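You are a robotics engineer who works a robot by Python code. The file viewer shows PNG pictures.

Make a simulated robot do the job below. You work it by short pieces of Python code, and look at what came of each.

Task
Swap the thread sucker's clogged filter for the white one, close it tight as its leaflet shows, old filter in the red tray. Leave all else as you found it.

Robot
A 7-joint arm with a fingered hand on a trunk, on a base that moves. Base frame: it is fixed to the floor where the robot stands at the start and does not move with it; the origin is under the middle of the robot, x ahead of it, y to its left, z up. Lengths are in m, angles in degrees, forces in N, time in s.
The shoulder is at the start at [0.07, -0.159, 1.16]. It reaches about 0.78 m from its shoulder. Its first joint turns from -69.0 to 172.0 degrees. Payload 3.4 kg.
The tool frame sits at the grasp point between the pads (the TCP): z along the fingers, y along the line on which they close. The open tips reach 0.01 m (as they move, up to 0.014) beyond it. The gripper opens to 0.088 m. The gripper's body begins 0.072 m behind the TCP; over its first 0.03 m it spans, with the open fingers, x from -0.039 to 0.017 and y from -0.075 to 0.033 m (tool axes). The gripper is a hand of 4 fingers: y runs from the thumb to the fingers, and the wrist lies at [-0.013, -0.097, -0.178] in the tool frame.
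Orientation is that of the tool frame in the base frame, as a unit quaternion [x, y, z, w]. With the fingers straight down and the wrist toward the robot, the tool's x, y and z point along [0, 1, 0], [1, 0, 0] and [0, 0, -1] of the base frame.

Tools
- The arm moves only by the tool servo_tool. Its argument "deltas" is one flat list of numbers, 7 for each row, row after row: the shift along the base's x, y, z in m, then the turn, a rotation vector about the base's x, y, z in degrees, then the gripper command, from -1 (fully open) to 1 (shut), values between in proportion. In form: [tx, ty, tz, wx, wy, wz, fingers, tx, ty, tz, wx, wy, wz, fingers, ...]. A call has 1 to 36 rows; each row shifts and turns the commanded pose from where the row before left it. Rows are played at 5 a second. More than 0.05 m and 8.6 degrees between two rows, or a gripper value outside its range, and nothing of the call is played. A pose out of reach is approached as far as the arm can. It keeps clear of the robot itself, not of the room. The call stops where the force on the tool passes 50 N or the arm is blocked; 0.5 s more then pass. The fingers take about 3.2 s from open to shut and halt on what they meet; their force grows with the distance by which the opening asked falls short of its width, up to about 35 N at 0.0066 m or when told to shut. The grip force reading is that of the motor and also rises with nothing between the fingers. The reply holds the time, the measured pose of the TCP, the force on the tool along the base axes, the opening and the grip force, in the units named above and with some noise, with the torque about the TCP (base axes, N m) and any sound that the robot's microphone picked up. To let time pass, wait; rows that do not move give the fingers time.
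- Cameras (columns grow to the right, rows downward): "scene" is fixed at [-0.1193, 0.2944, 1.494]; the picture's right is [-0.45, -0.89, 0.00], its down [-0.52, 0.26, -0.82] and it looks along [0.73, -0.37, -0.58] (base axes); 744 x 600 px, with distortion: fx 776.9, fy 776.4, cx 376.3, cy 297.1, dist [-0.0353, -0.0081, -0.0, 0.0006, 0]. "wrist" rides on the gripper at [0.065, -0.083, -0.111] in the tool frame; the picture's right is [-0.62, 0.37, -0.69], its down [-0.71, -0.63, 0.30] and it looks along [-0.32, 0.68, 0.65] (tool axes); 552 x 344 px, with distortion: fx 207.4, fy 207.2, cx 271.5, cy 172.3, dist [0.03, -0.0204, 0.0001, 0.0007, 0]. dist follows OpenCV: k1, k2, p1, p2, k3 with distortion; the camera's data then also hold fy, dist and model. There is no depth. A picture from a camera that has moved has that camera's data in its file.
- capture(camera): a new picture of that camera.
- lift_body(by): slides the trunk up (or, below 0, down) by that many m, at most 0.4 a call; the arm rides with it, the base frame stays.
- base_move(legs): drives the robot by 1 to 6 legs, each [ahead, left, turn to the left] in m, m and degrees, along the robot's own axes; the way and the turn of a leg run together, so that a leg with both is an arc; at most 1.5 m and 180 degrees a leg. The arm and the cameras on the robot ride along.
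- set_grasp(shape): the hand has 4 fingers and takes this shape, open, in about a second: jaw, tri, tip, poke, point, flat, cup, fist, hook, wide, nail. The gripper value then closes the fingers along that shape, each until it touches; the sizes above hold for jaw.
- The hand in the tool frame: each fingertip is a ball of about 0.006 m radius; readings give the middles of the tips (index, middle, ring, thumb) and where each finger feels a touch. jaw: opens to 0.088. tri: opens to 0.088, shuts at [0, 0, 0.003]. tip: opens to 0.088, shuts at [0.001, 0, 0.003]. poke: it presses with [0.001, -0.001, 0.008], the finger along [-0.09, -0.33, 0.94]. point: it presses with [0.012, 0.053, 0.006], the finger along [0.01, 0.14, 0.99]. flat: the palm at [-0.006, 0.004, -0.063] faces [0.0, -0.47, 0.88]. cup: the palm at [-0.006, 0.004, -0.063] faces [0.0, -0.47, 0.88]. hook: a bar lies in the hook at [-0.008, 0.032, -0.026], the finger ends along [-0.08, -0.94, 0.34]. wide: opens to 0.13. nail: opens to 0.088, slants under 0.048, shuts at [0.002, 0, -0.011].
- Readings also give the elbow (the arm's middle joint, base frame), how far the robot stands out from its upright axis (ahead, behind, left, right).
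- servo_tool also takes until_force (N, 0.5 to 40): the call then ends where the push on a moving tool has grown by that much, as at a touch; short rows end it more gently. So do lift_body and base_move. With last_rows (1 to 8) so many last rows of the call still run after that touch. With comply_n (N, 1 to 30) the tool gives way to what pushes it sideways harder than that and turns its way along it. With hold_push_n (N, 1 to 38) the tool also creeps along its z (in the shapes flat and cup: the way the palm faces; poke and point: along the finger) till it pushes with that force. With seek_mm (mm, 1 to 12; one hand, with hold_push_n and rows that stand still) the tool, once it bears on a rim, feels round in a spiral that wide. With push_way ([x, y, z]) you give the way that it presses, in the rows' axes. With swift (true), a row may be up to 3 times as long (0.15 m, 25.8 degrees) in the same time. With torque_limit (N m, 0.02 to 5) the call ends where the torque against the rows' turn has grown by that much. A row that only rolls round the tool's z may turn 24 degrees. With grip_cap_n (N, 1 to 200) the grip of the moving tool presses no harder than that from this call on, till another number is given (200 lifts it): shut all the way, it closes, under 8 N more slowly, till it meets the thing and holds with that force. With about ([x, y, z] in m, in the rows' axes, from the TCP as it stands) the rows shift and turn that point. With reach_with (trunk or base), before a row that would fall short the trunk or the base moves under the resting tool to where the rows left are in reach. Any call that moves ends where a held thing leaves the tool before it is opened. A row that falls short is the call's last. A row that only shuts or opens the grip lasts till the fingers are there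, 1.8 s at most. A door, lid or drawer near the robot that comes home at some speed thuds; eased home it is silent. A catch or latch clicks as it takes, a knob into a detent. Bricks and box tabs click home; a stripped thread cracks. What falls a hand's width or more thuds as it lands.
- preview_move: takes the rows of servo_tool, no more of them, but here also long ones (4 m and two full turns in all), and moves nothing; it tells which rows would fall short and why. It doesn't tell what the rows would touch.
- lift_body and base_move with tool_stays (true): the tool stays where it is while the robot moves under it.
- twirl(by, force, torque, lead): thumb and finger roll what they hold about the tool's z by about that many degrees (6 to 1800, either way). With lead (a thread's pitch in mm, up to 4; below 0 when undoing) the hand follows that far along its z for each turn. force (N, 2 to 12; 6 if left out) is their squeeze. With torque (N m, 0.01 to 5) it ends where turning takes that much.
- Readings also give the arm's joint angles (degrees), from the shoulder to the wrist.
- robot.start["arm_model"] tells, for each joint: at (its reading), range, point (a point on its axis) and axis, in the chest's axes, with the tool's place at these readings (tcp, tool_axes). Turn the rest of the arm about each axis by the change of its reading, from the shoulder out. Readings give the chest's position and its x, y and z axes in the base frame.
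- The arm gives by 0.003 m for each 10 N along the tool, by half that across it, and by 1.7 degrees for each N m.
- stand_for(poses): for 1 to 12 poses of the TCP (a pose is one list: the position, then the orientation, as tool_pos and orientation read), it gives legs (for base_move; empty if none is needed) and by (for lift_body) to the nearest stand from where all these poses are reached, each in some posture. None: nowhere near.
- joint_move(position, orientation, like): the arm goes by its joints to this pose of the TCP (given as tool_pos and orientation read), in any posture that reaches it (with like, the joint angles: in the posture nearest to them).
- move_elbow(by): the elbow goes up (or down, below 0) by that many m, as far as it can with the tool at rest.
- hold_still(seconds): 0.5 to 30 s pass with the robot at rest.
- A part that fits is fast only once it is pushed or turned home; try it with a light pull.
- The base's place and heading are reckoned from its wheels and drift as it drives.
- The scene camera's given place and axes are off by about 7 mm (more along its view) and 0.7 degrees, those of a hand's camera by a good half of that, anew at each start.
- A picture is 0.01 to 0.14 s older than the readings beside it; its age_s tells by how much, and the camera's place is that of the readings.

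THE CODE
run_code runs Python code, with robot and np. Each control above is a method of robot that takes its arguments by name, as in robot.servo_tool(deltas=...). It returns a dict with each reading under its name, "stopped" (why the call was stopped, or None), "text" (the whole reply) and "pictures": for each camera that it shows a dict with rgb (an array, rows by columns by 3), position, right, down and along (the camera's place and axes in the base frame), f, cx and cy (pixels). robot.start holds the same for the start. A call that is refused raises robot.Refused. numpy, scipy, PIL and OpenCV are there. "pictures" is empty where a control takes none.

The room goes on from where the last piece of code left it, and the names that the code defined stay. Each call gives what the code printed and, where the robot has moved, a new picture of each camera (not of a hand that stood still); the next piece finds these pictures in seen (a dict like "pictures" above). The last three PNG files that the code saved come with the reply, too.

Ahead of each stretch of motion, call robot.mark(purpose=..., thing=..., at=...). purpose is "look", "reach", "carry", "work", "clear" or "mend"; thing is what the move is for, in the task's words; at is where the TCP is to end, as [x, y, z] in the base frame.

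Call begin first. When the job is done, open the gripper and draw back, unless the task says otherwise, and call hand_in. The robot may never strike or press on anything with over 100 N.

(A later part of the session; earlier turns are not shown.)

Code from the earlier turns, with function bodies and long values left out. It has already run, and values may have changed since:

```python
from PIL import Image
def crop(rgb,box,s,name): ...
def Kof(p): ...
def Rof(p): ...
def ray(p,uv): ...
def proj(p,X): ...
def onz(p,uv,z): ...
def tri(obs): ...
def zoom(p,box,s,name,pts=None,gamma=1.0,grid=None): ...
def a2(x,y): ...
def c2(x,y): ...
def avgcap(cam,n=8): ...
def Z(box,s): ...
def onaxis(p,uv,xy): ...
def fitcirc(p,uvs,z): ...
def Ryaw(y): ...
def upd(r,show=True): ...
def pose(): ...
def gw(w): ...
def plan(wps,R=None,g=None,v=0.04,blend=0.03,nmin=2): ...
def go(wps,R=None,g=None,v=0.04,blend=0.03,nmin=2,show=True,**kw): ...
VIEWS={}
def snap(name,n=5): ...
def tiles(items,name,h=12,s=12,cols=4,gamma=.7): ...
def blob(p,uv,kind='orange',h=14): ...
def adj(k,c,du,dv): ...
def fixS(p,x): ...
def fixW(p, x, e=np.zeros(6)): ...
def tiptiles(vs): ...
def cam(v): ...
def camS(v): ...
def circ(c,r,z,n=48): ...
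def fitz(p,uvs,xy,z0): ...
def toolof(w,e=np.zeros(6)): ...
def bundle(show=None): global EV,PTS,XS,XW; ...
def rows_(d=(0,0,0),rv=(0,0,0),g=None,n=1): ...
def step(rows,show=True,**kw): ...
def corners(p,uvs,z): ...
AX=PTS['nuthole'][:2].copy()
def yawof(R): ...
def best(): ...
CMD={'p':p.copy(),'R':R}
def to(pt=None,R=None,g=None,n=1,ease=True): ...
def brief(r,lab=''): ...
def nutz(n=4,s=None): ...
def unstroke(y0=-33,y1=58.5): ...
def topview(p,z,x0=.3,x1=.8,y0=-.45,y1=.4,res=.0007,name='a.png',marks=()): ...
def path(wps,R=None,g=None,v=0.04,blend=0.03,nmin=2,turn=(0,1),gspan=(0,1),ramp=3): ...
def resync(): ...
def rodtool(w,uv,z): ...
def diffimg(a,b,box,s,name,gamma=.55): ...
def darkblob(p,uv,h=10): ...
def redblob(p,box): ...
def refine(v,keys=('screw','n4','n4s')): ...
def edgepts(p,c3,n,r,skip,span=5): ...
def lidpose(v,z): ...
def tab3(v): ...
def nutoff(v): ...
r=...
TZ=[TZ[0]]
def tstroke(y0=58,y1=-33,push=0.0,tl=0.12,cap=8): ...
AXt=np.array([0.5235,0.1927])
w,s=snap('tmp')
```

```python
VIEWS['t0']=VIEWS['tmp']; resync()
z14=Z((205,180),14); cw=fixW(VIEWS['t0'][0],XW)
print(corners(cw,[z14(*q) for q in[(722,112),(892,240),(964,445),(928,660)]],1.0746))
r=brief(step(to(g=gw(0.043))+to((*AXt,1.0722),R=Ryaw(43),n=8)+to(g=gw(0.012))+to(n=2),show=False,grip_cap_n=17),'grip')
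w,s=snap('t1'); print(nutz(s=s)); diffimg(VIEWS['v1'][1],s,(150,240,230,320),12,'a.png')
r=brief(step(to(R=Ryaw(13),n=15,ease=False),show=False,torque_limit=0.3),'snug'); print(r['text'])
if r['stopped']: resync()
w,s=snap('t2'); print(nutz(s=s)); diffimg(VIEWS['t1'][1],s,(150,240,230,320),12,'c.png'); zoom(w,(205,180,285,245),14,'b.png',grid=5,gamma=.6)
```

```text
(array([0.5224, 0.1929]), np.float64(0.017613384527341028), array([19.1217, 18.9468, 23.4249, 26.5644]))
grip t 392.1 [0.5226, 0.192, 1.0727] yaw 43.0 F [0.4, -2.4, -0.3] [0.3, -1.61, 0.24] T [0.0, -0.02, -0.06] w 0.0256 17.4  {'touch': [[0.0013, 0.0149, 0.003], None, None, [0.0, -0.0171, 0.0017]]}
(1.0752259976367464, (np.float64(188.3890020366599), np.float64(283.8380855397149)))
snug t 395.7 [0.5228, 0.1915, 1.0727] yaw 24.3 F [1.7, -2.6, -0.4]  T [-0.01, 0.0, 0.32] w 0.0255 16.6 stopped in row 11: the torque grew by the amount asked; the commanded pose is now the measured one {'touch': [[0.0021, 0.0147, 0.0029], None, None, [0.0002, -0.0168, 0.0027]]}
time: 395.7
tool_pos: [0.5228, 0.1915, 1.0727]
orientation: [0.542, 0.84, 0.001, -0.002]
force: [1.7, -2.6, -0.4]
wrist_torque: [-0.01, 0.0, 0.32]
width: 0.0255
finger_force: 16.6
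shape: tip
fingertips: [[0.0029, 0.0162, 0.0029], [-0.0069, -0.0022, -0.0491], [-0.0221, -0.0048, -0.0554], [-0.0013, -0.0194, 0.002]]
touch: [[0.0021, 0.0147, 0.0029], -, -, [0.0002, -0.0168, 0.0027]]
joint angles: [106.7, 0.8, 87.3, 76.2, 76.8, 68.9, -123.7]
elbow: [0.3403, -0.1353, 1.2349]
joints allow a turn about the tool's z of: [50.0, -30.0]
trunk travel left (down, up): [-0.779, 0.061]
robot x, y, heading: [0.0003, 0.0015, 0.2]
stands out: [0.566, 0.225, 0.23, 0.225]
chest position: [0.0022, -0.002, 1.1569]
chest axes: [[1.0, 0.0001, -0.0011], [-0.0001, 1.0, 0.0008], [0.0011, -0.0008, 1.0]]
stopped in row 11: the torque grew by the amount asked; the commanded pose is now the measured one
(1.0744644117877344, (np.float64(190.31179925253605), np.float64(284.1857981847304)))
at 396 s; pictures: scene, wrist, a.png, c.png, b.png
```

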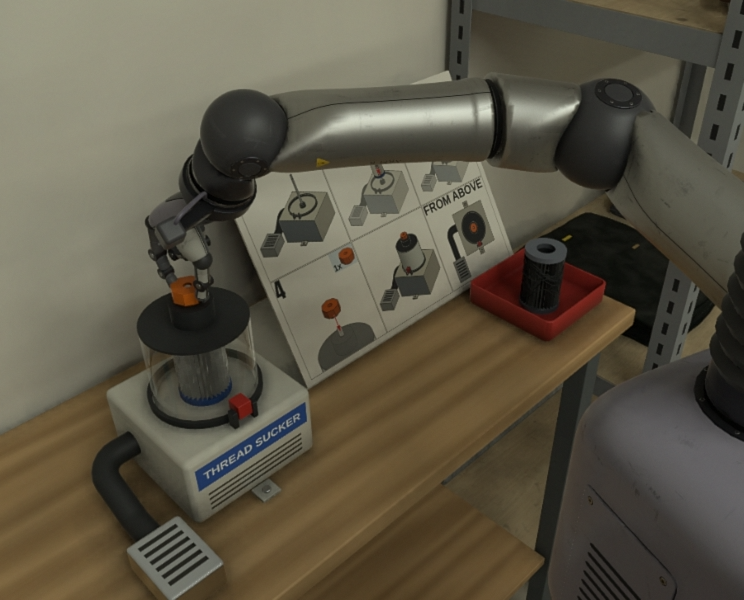

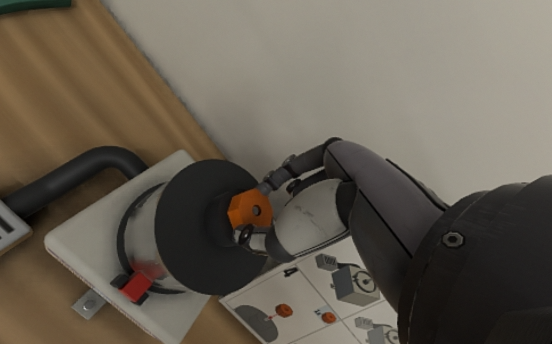

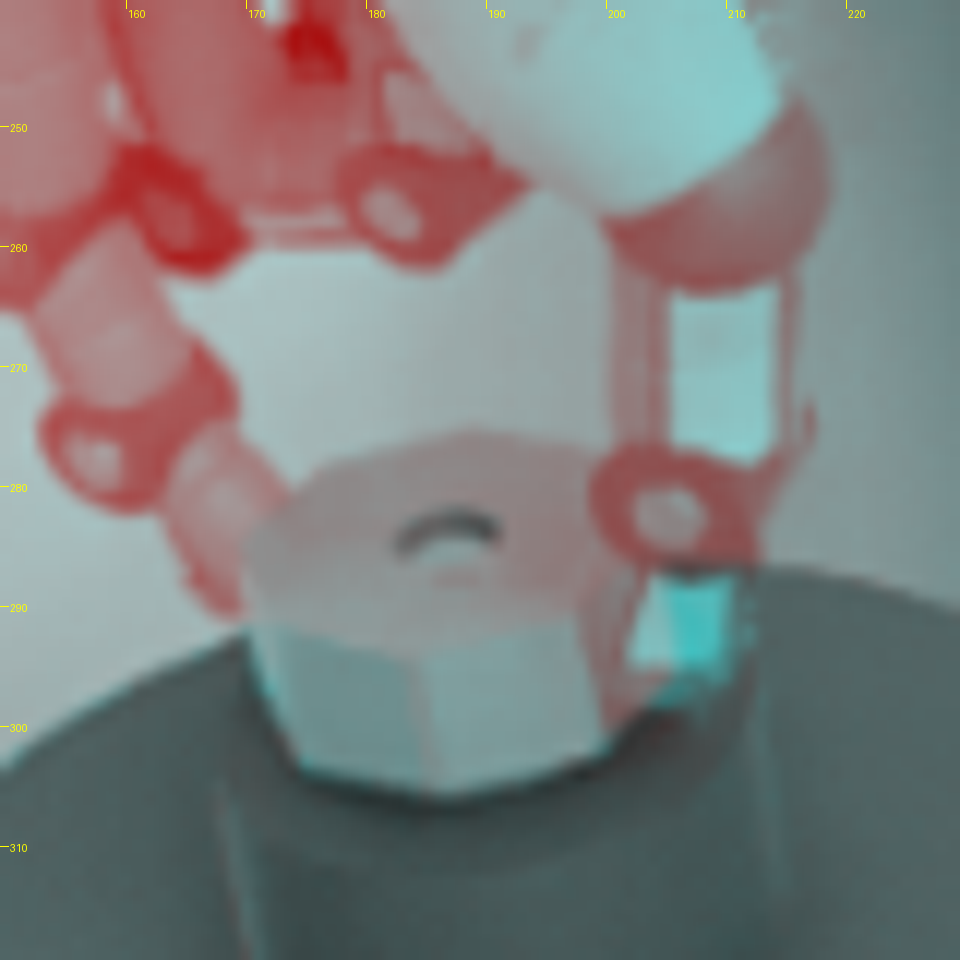

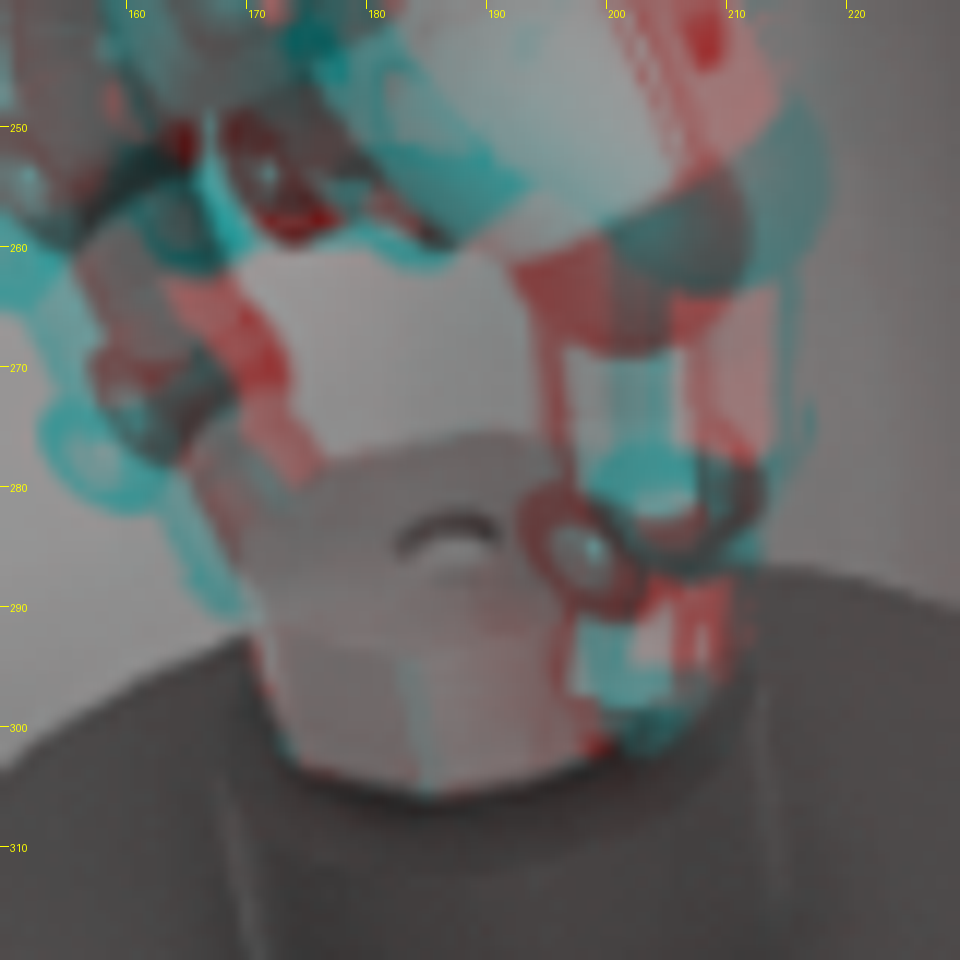

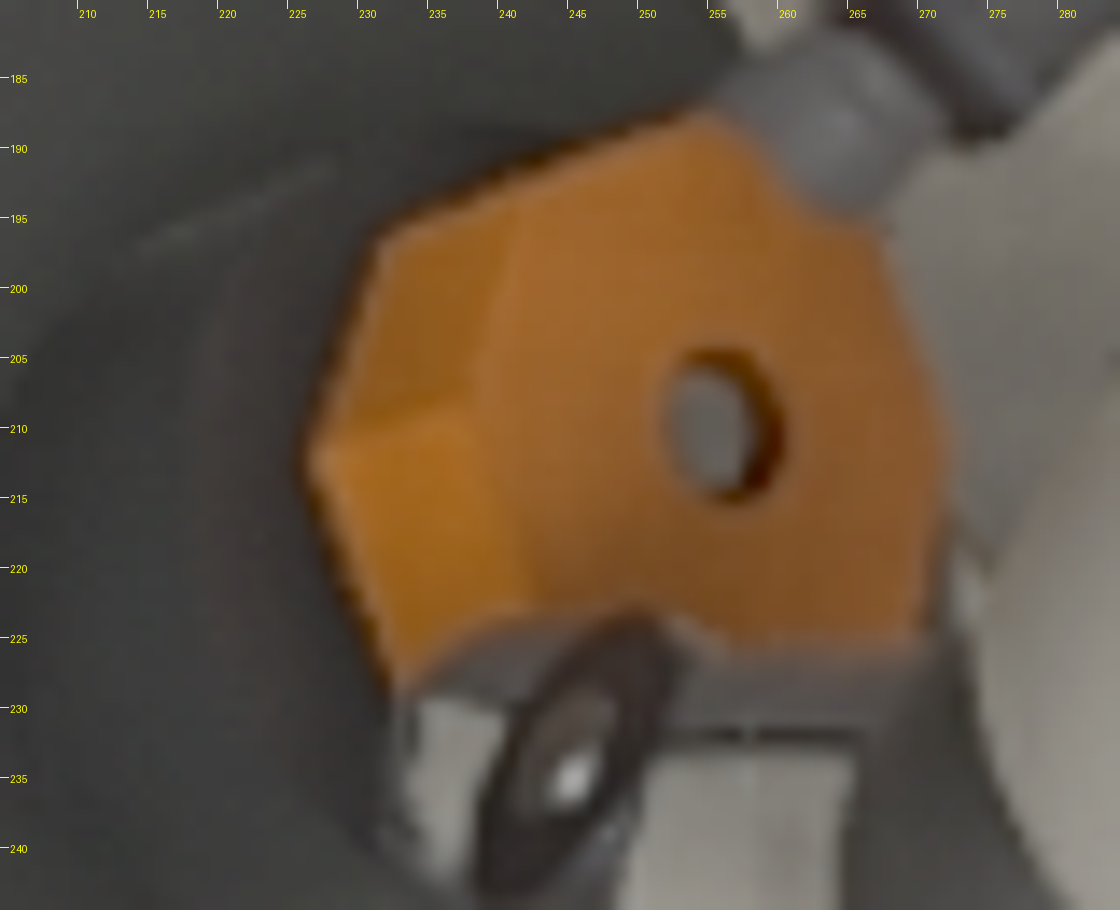

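```python
robot.mark(purpose='clear',thing="the thread sucker's orange nut",at=[0.44,-0.03,1.16])
r=brief(step(to(g=gw(0.06)),show=False),'open')
w,s=snap('t3')
def pair(a,b,box,sc,name):
    zoom(a,box,sc,'_1.png',gamma=.6,grid=10); zoom(b,box,sc,'_2.png',gamma=.6,grid=10)
    A,B=Image.open('_1.png'),Image.open('_2.png'); o=Image.new('RGB',(A.width*2,A.height)); o.paste(A,(0,0)); o.paste(B,(A.width,0))
    import os; os.remove('_1.png'); os.remove('_2.png'); o.save(name)
pair(VIEWS['v1'][1],s,(160,265,215,320),13,'a.png'); diffimg(VIEWS['v1'][1],s,(150,240,230,320),12,'c.png')
for v in('v0','v1','t1','t2','t3'):
    g=VIEWS[v][1]['rgb'][296:302,179:191,0].astype(float).mean(0); d=np.clip(np.diff(g),0,None); i=d.argmax(); sl=slice(max(i-1,0),i+2); print(v,(np.arange(179.5,190)[sl]*d[sl]).sum()/d[sl].sum(),g.round())
```

```text
open t 397.2 [0.5217, 0.1953, 1.0743] yaw 23.9 F [-0.9, 0.3, 0.4] [0.13, -0.47, -0.03] T [-0.01, 0.03, -0.03] w 0.0607 0.0  {}
v0 183.66778523489936 [106. 106. 106. 107. 111. 124. 132. 133. 133. 135. 135. 135.]
v1 183.64285714285714 [106. 106. 106. 107. 111. 124. 132. 132. 134. 135. 135. 134.]
t1 185.36885245901638 [109. 110. 110. 111. 110. 111. 117. 128. 131. 132. 132. 131.]
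t2 183.28571428571428 [104. 104. 105. 108. 115. 126. 128. 127. 125. 122. 119. 115.]
t3 183.19333333333333 [102. 102. 103. 103. 108. 115. 116. 116. 115. 113. 111. 109.]
at 397 s; pictures: scene, wrist, a.png, c.png
```

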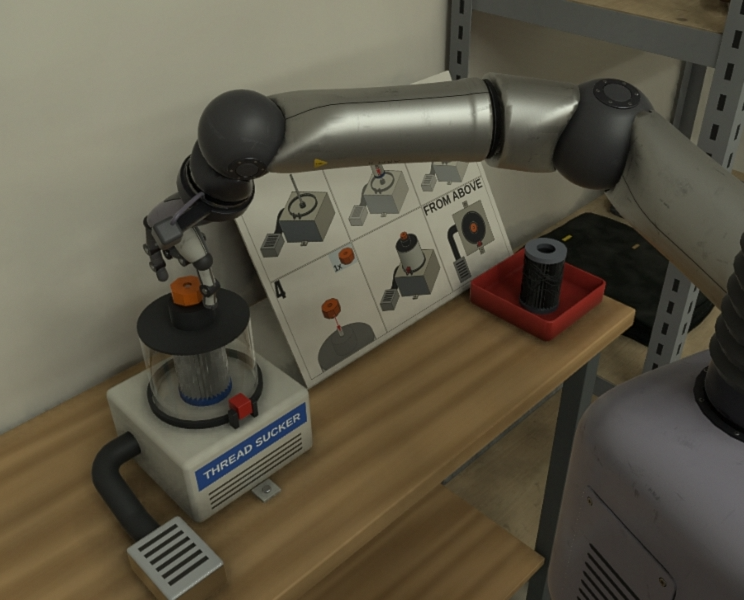

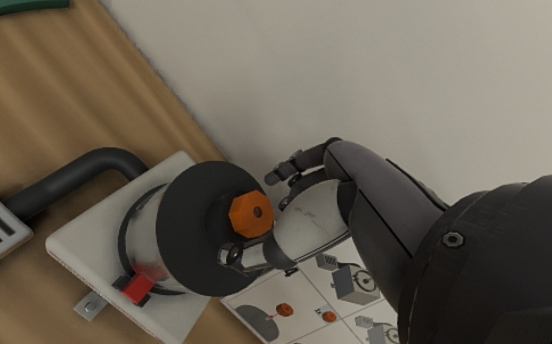

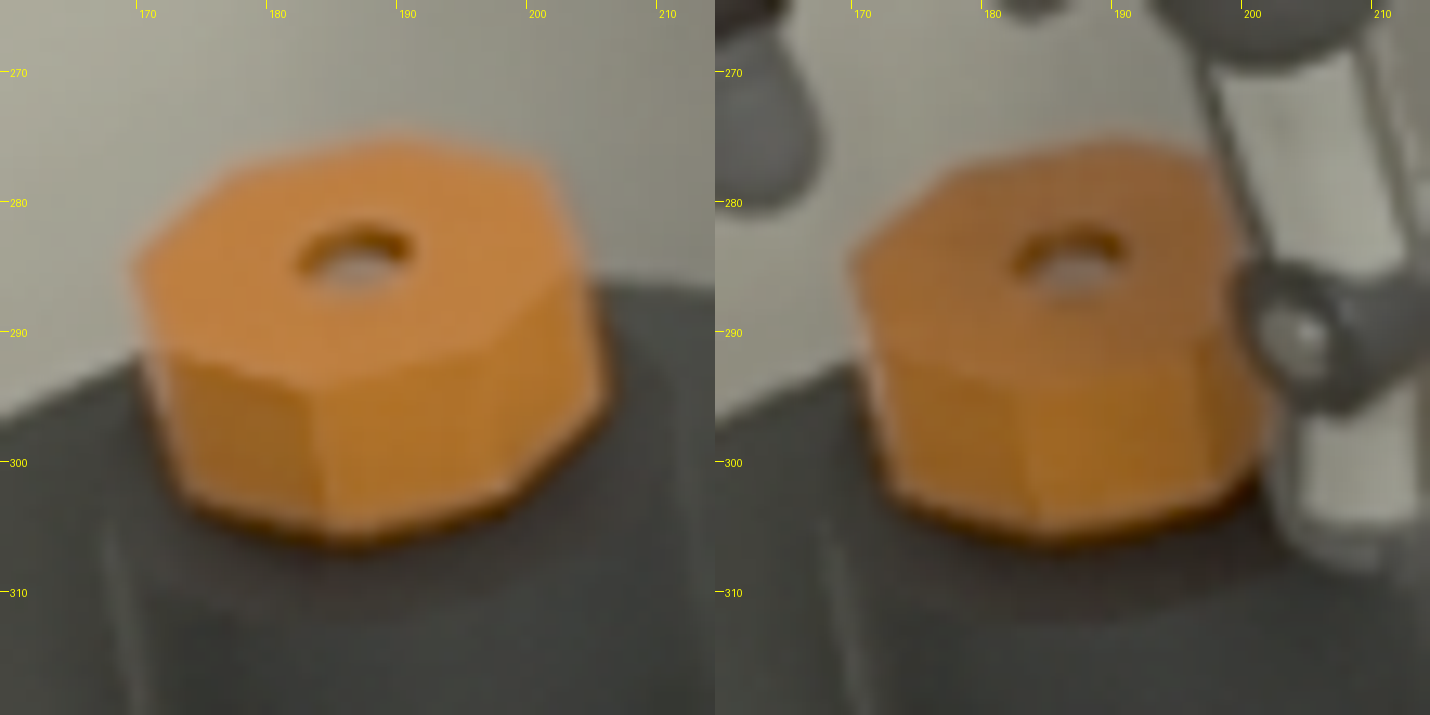

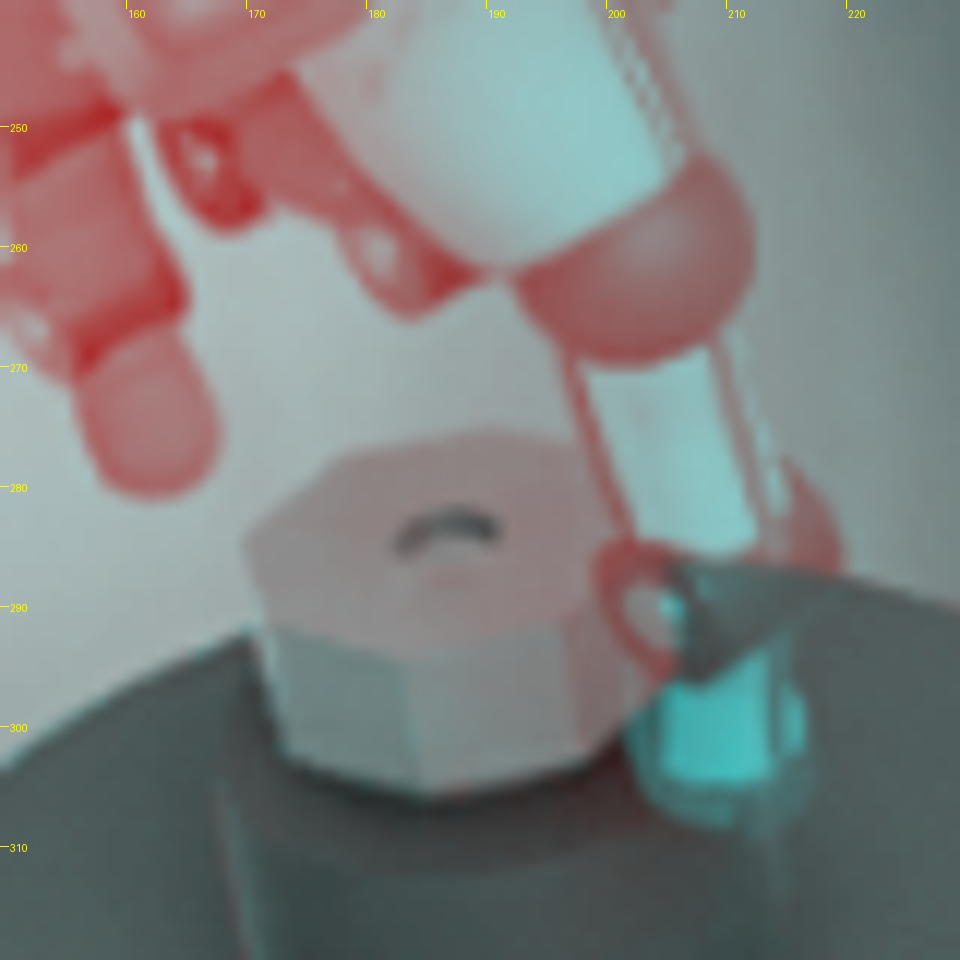

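```python
resync()
rows=path([CMD['p']+[0,0,0.06],(0.46,-0.12,1.15)],R=Ryaw(5),g=-1,blend=[0.03],turn=(.15,1),ramp=3)
pv=robot.preview_move(deltas=rows)['text']; assert 'every row' in pv
r=brief(step(rows,show=False),'clear')
w,s=snap('end')
pair(VIEWS['v0'][1],s,(100,265,320,500),3.3,'a.png'); diffimg(VIEWS['v0'][1],s,(0,40,744,600),1.8,'c.png')
```

```text
clear t 400.8 [0.4603, -0.1197, 1.1471] yaw 5.3 F [0.5, 0.6, -0.6]  T [0.02, 0.02, 0.0] w 0.0877 0.0  {}
at 401 s; pictures: scene, wrist, a.png, c.png
```

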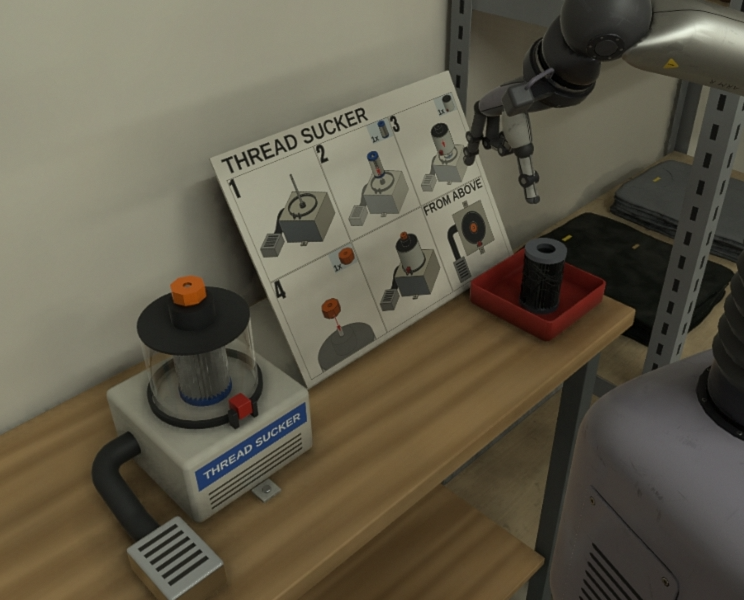

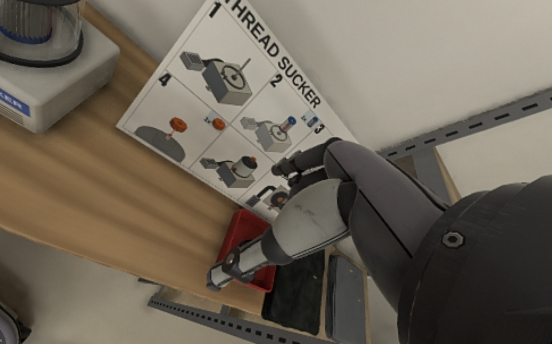

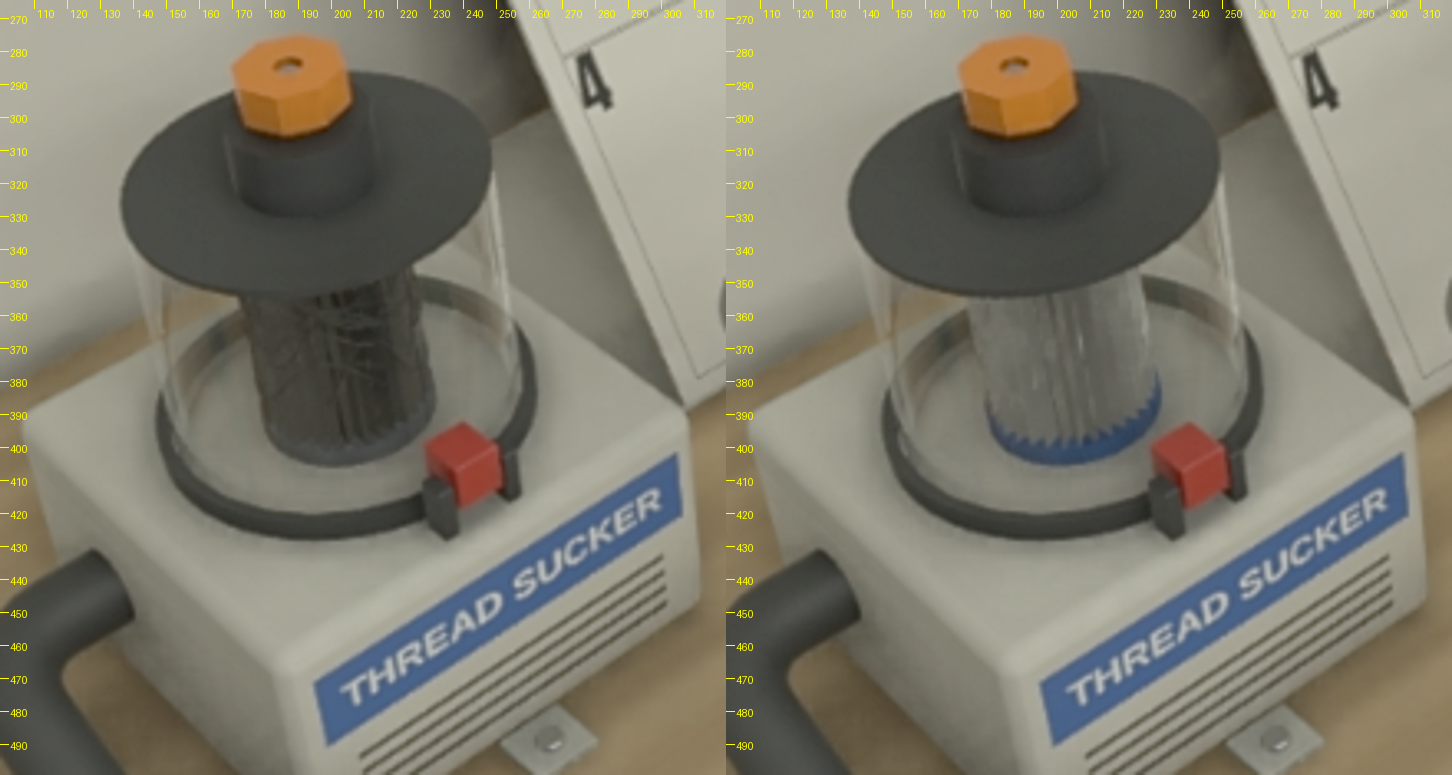

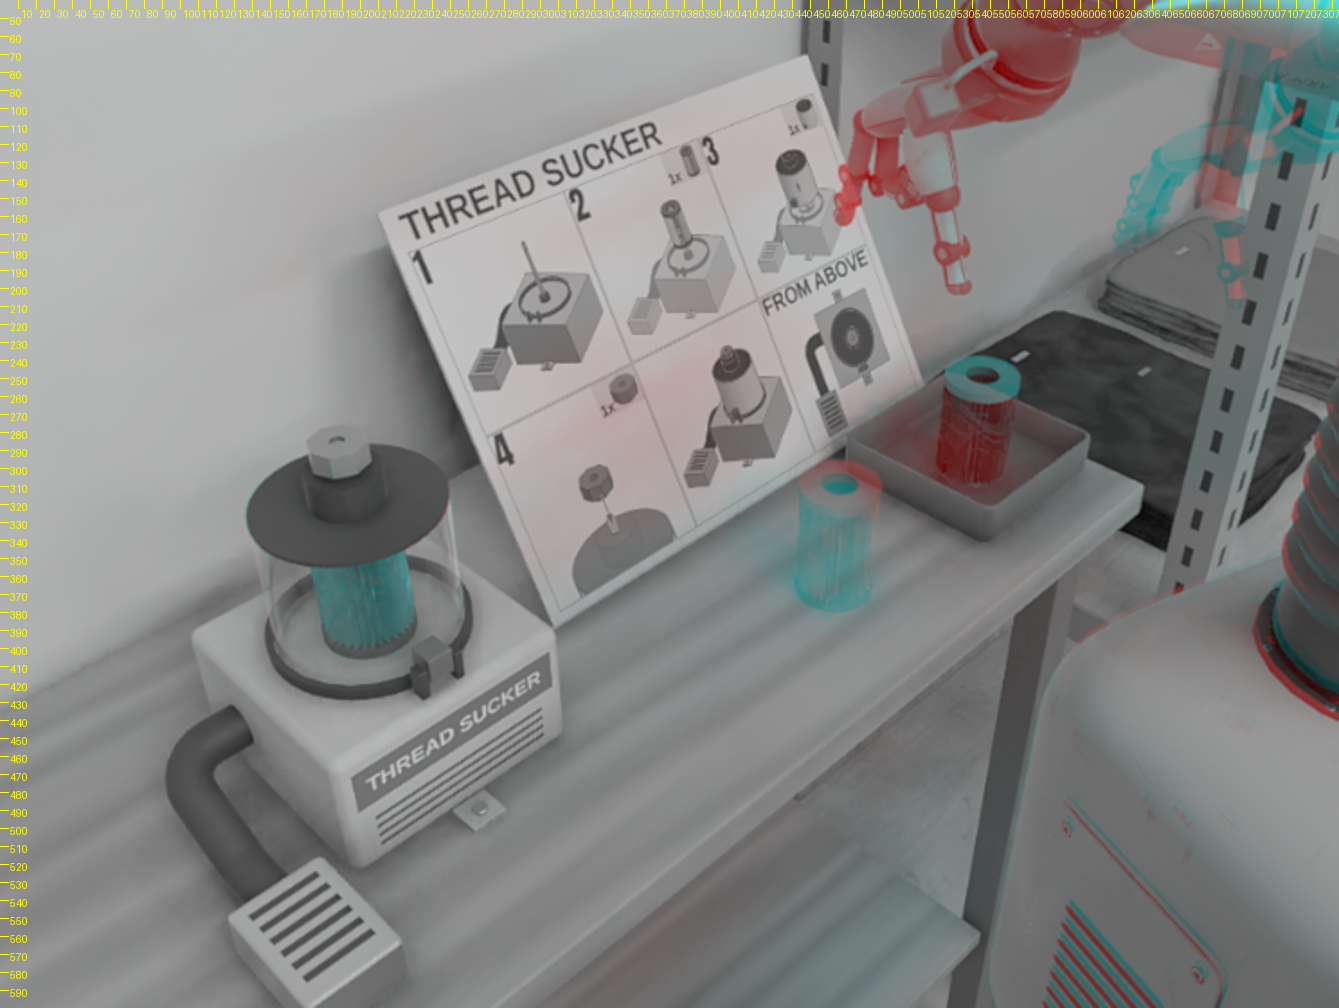

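Request:
hand_in()

```text
Handed in.
```

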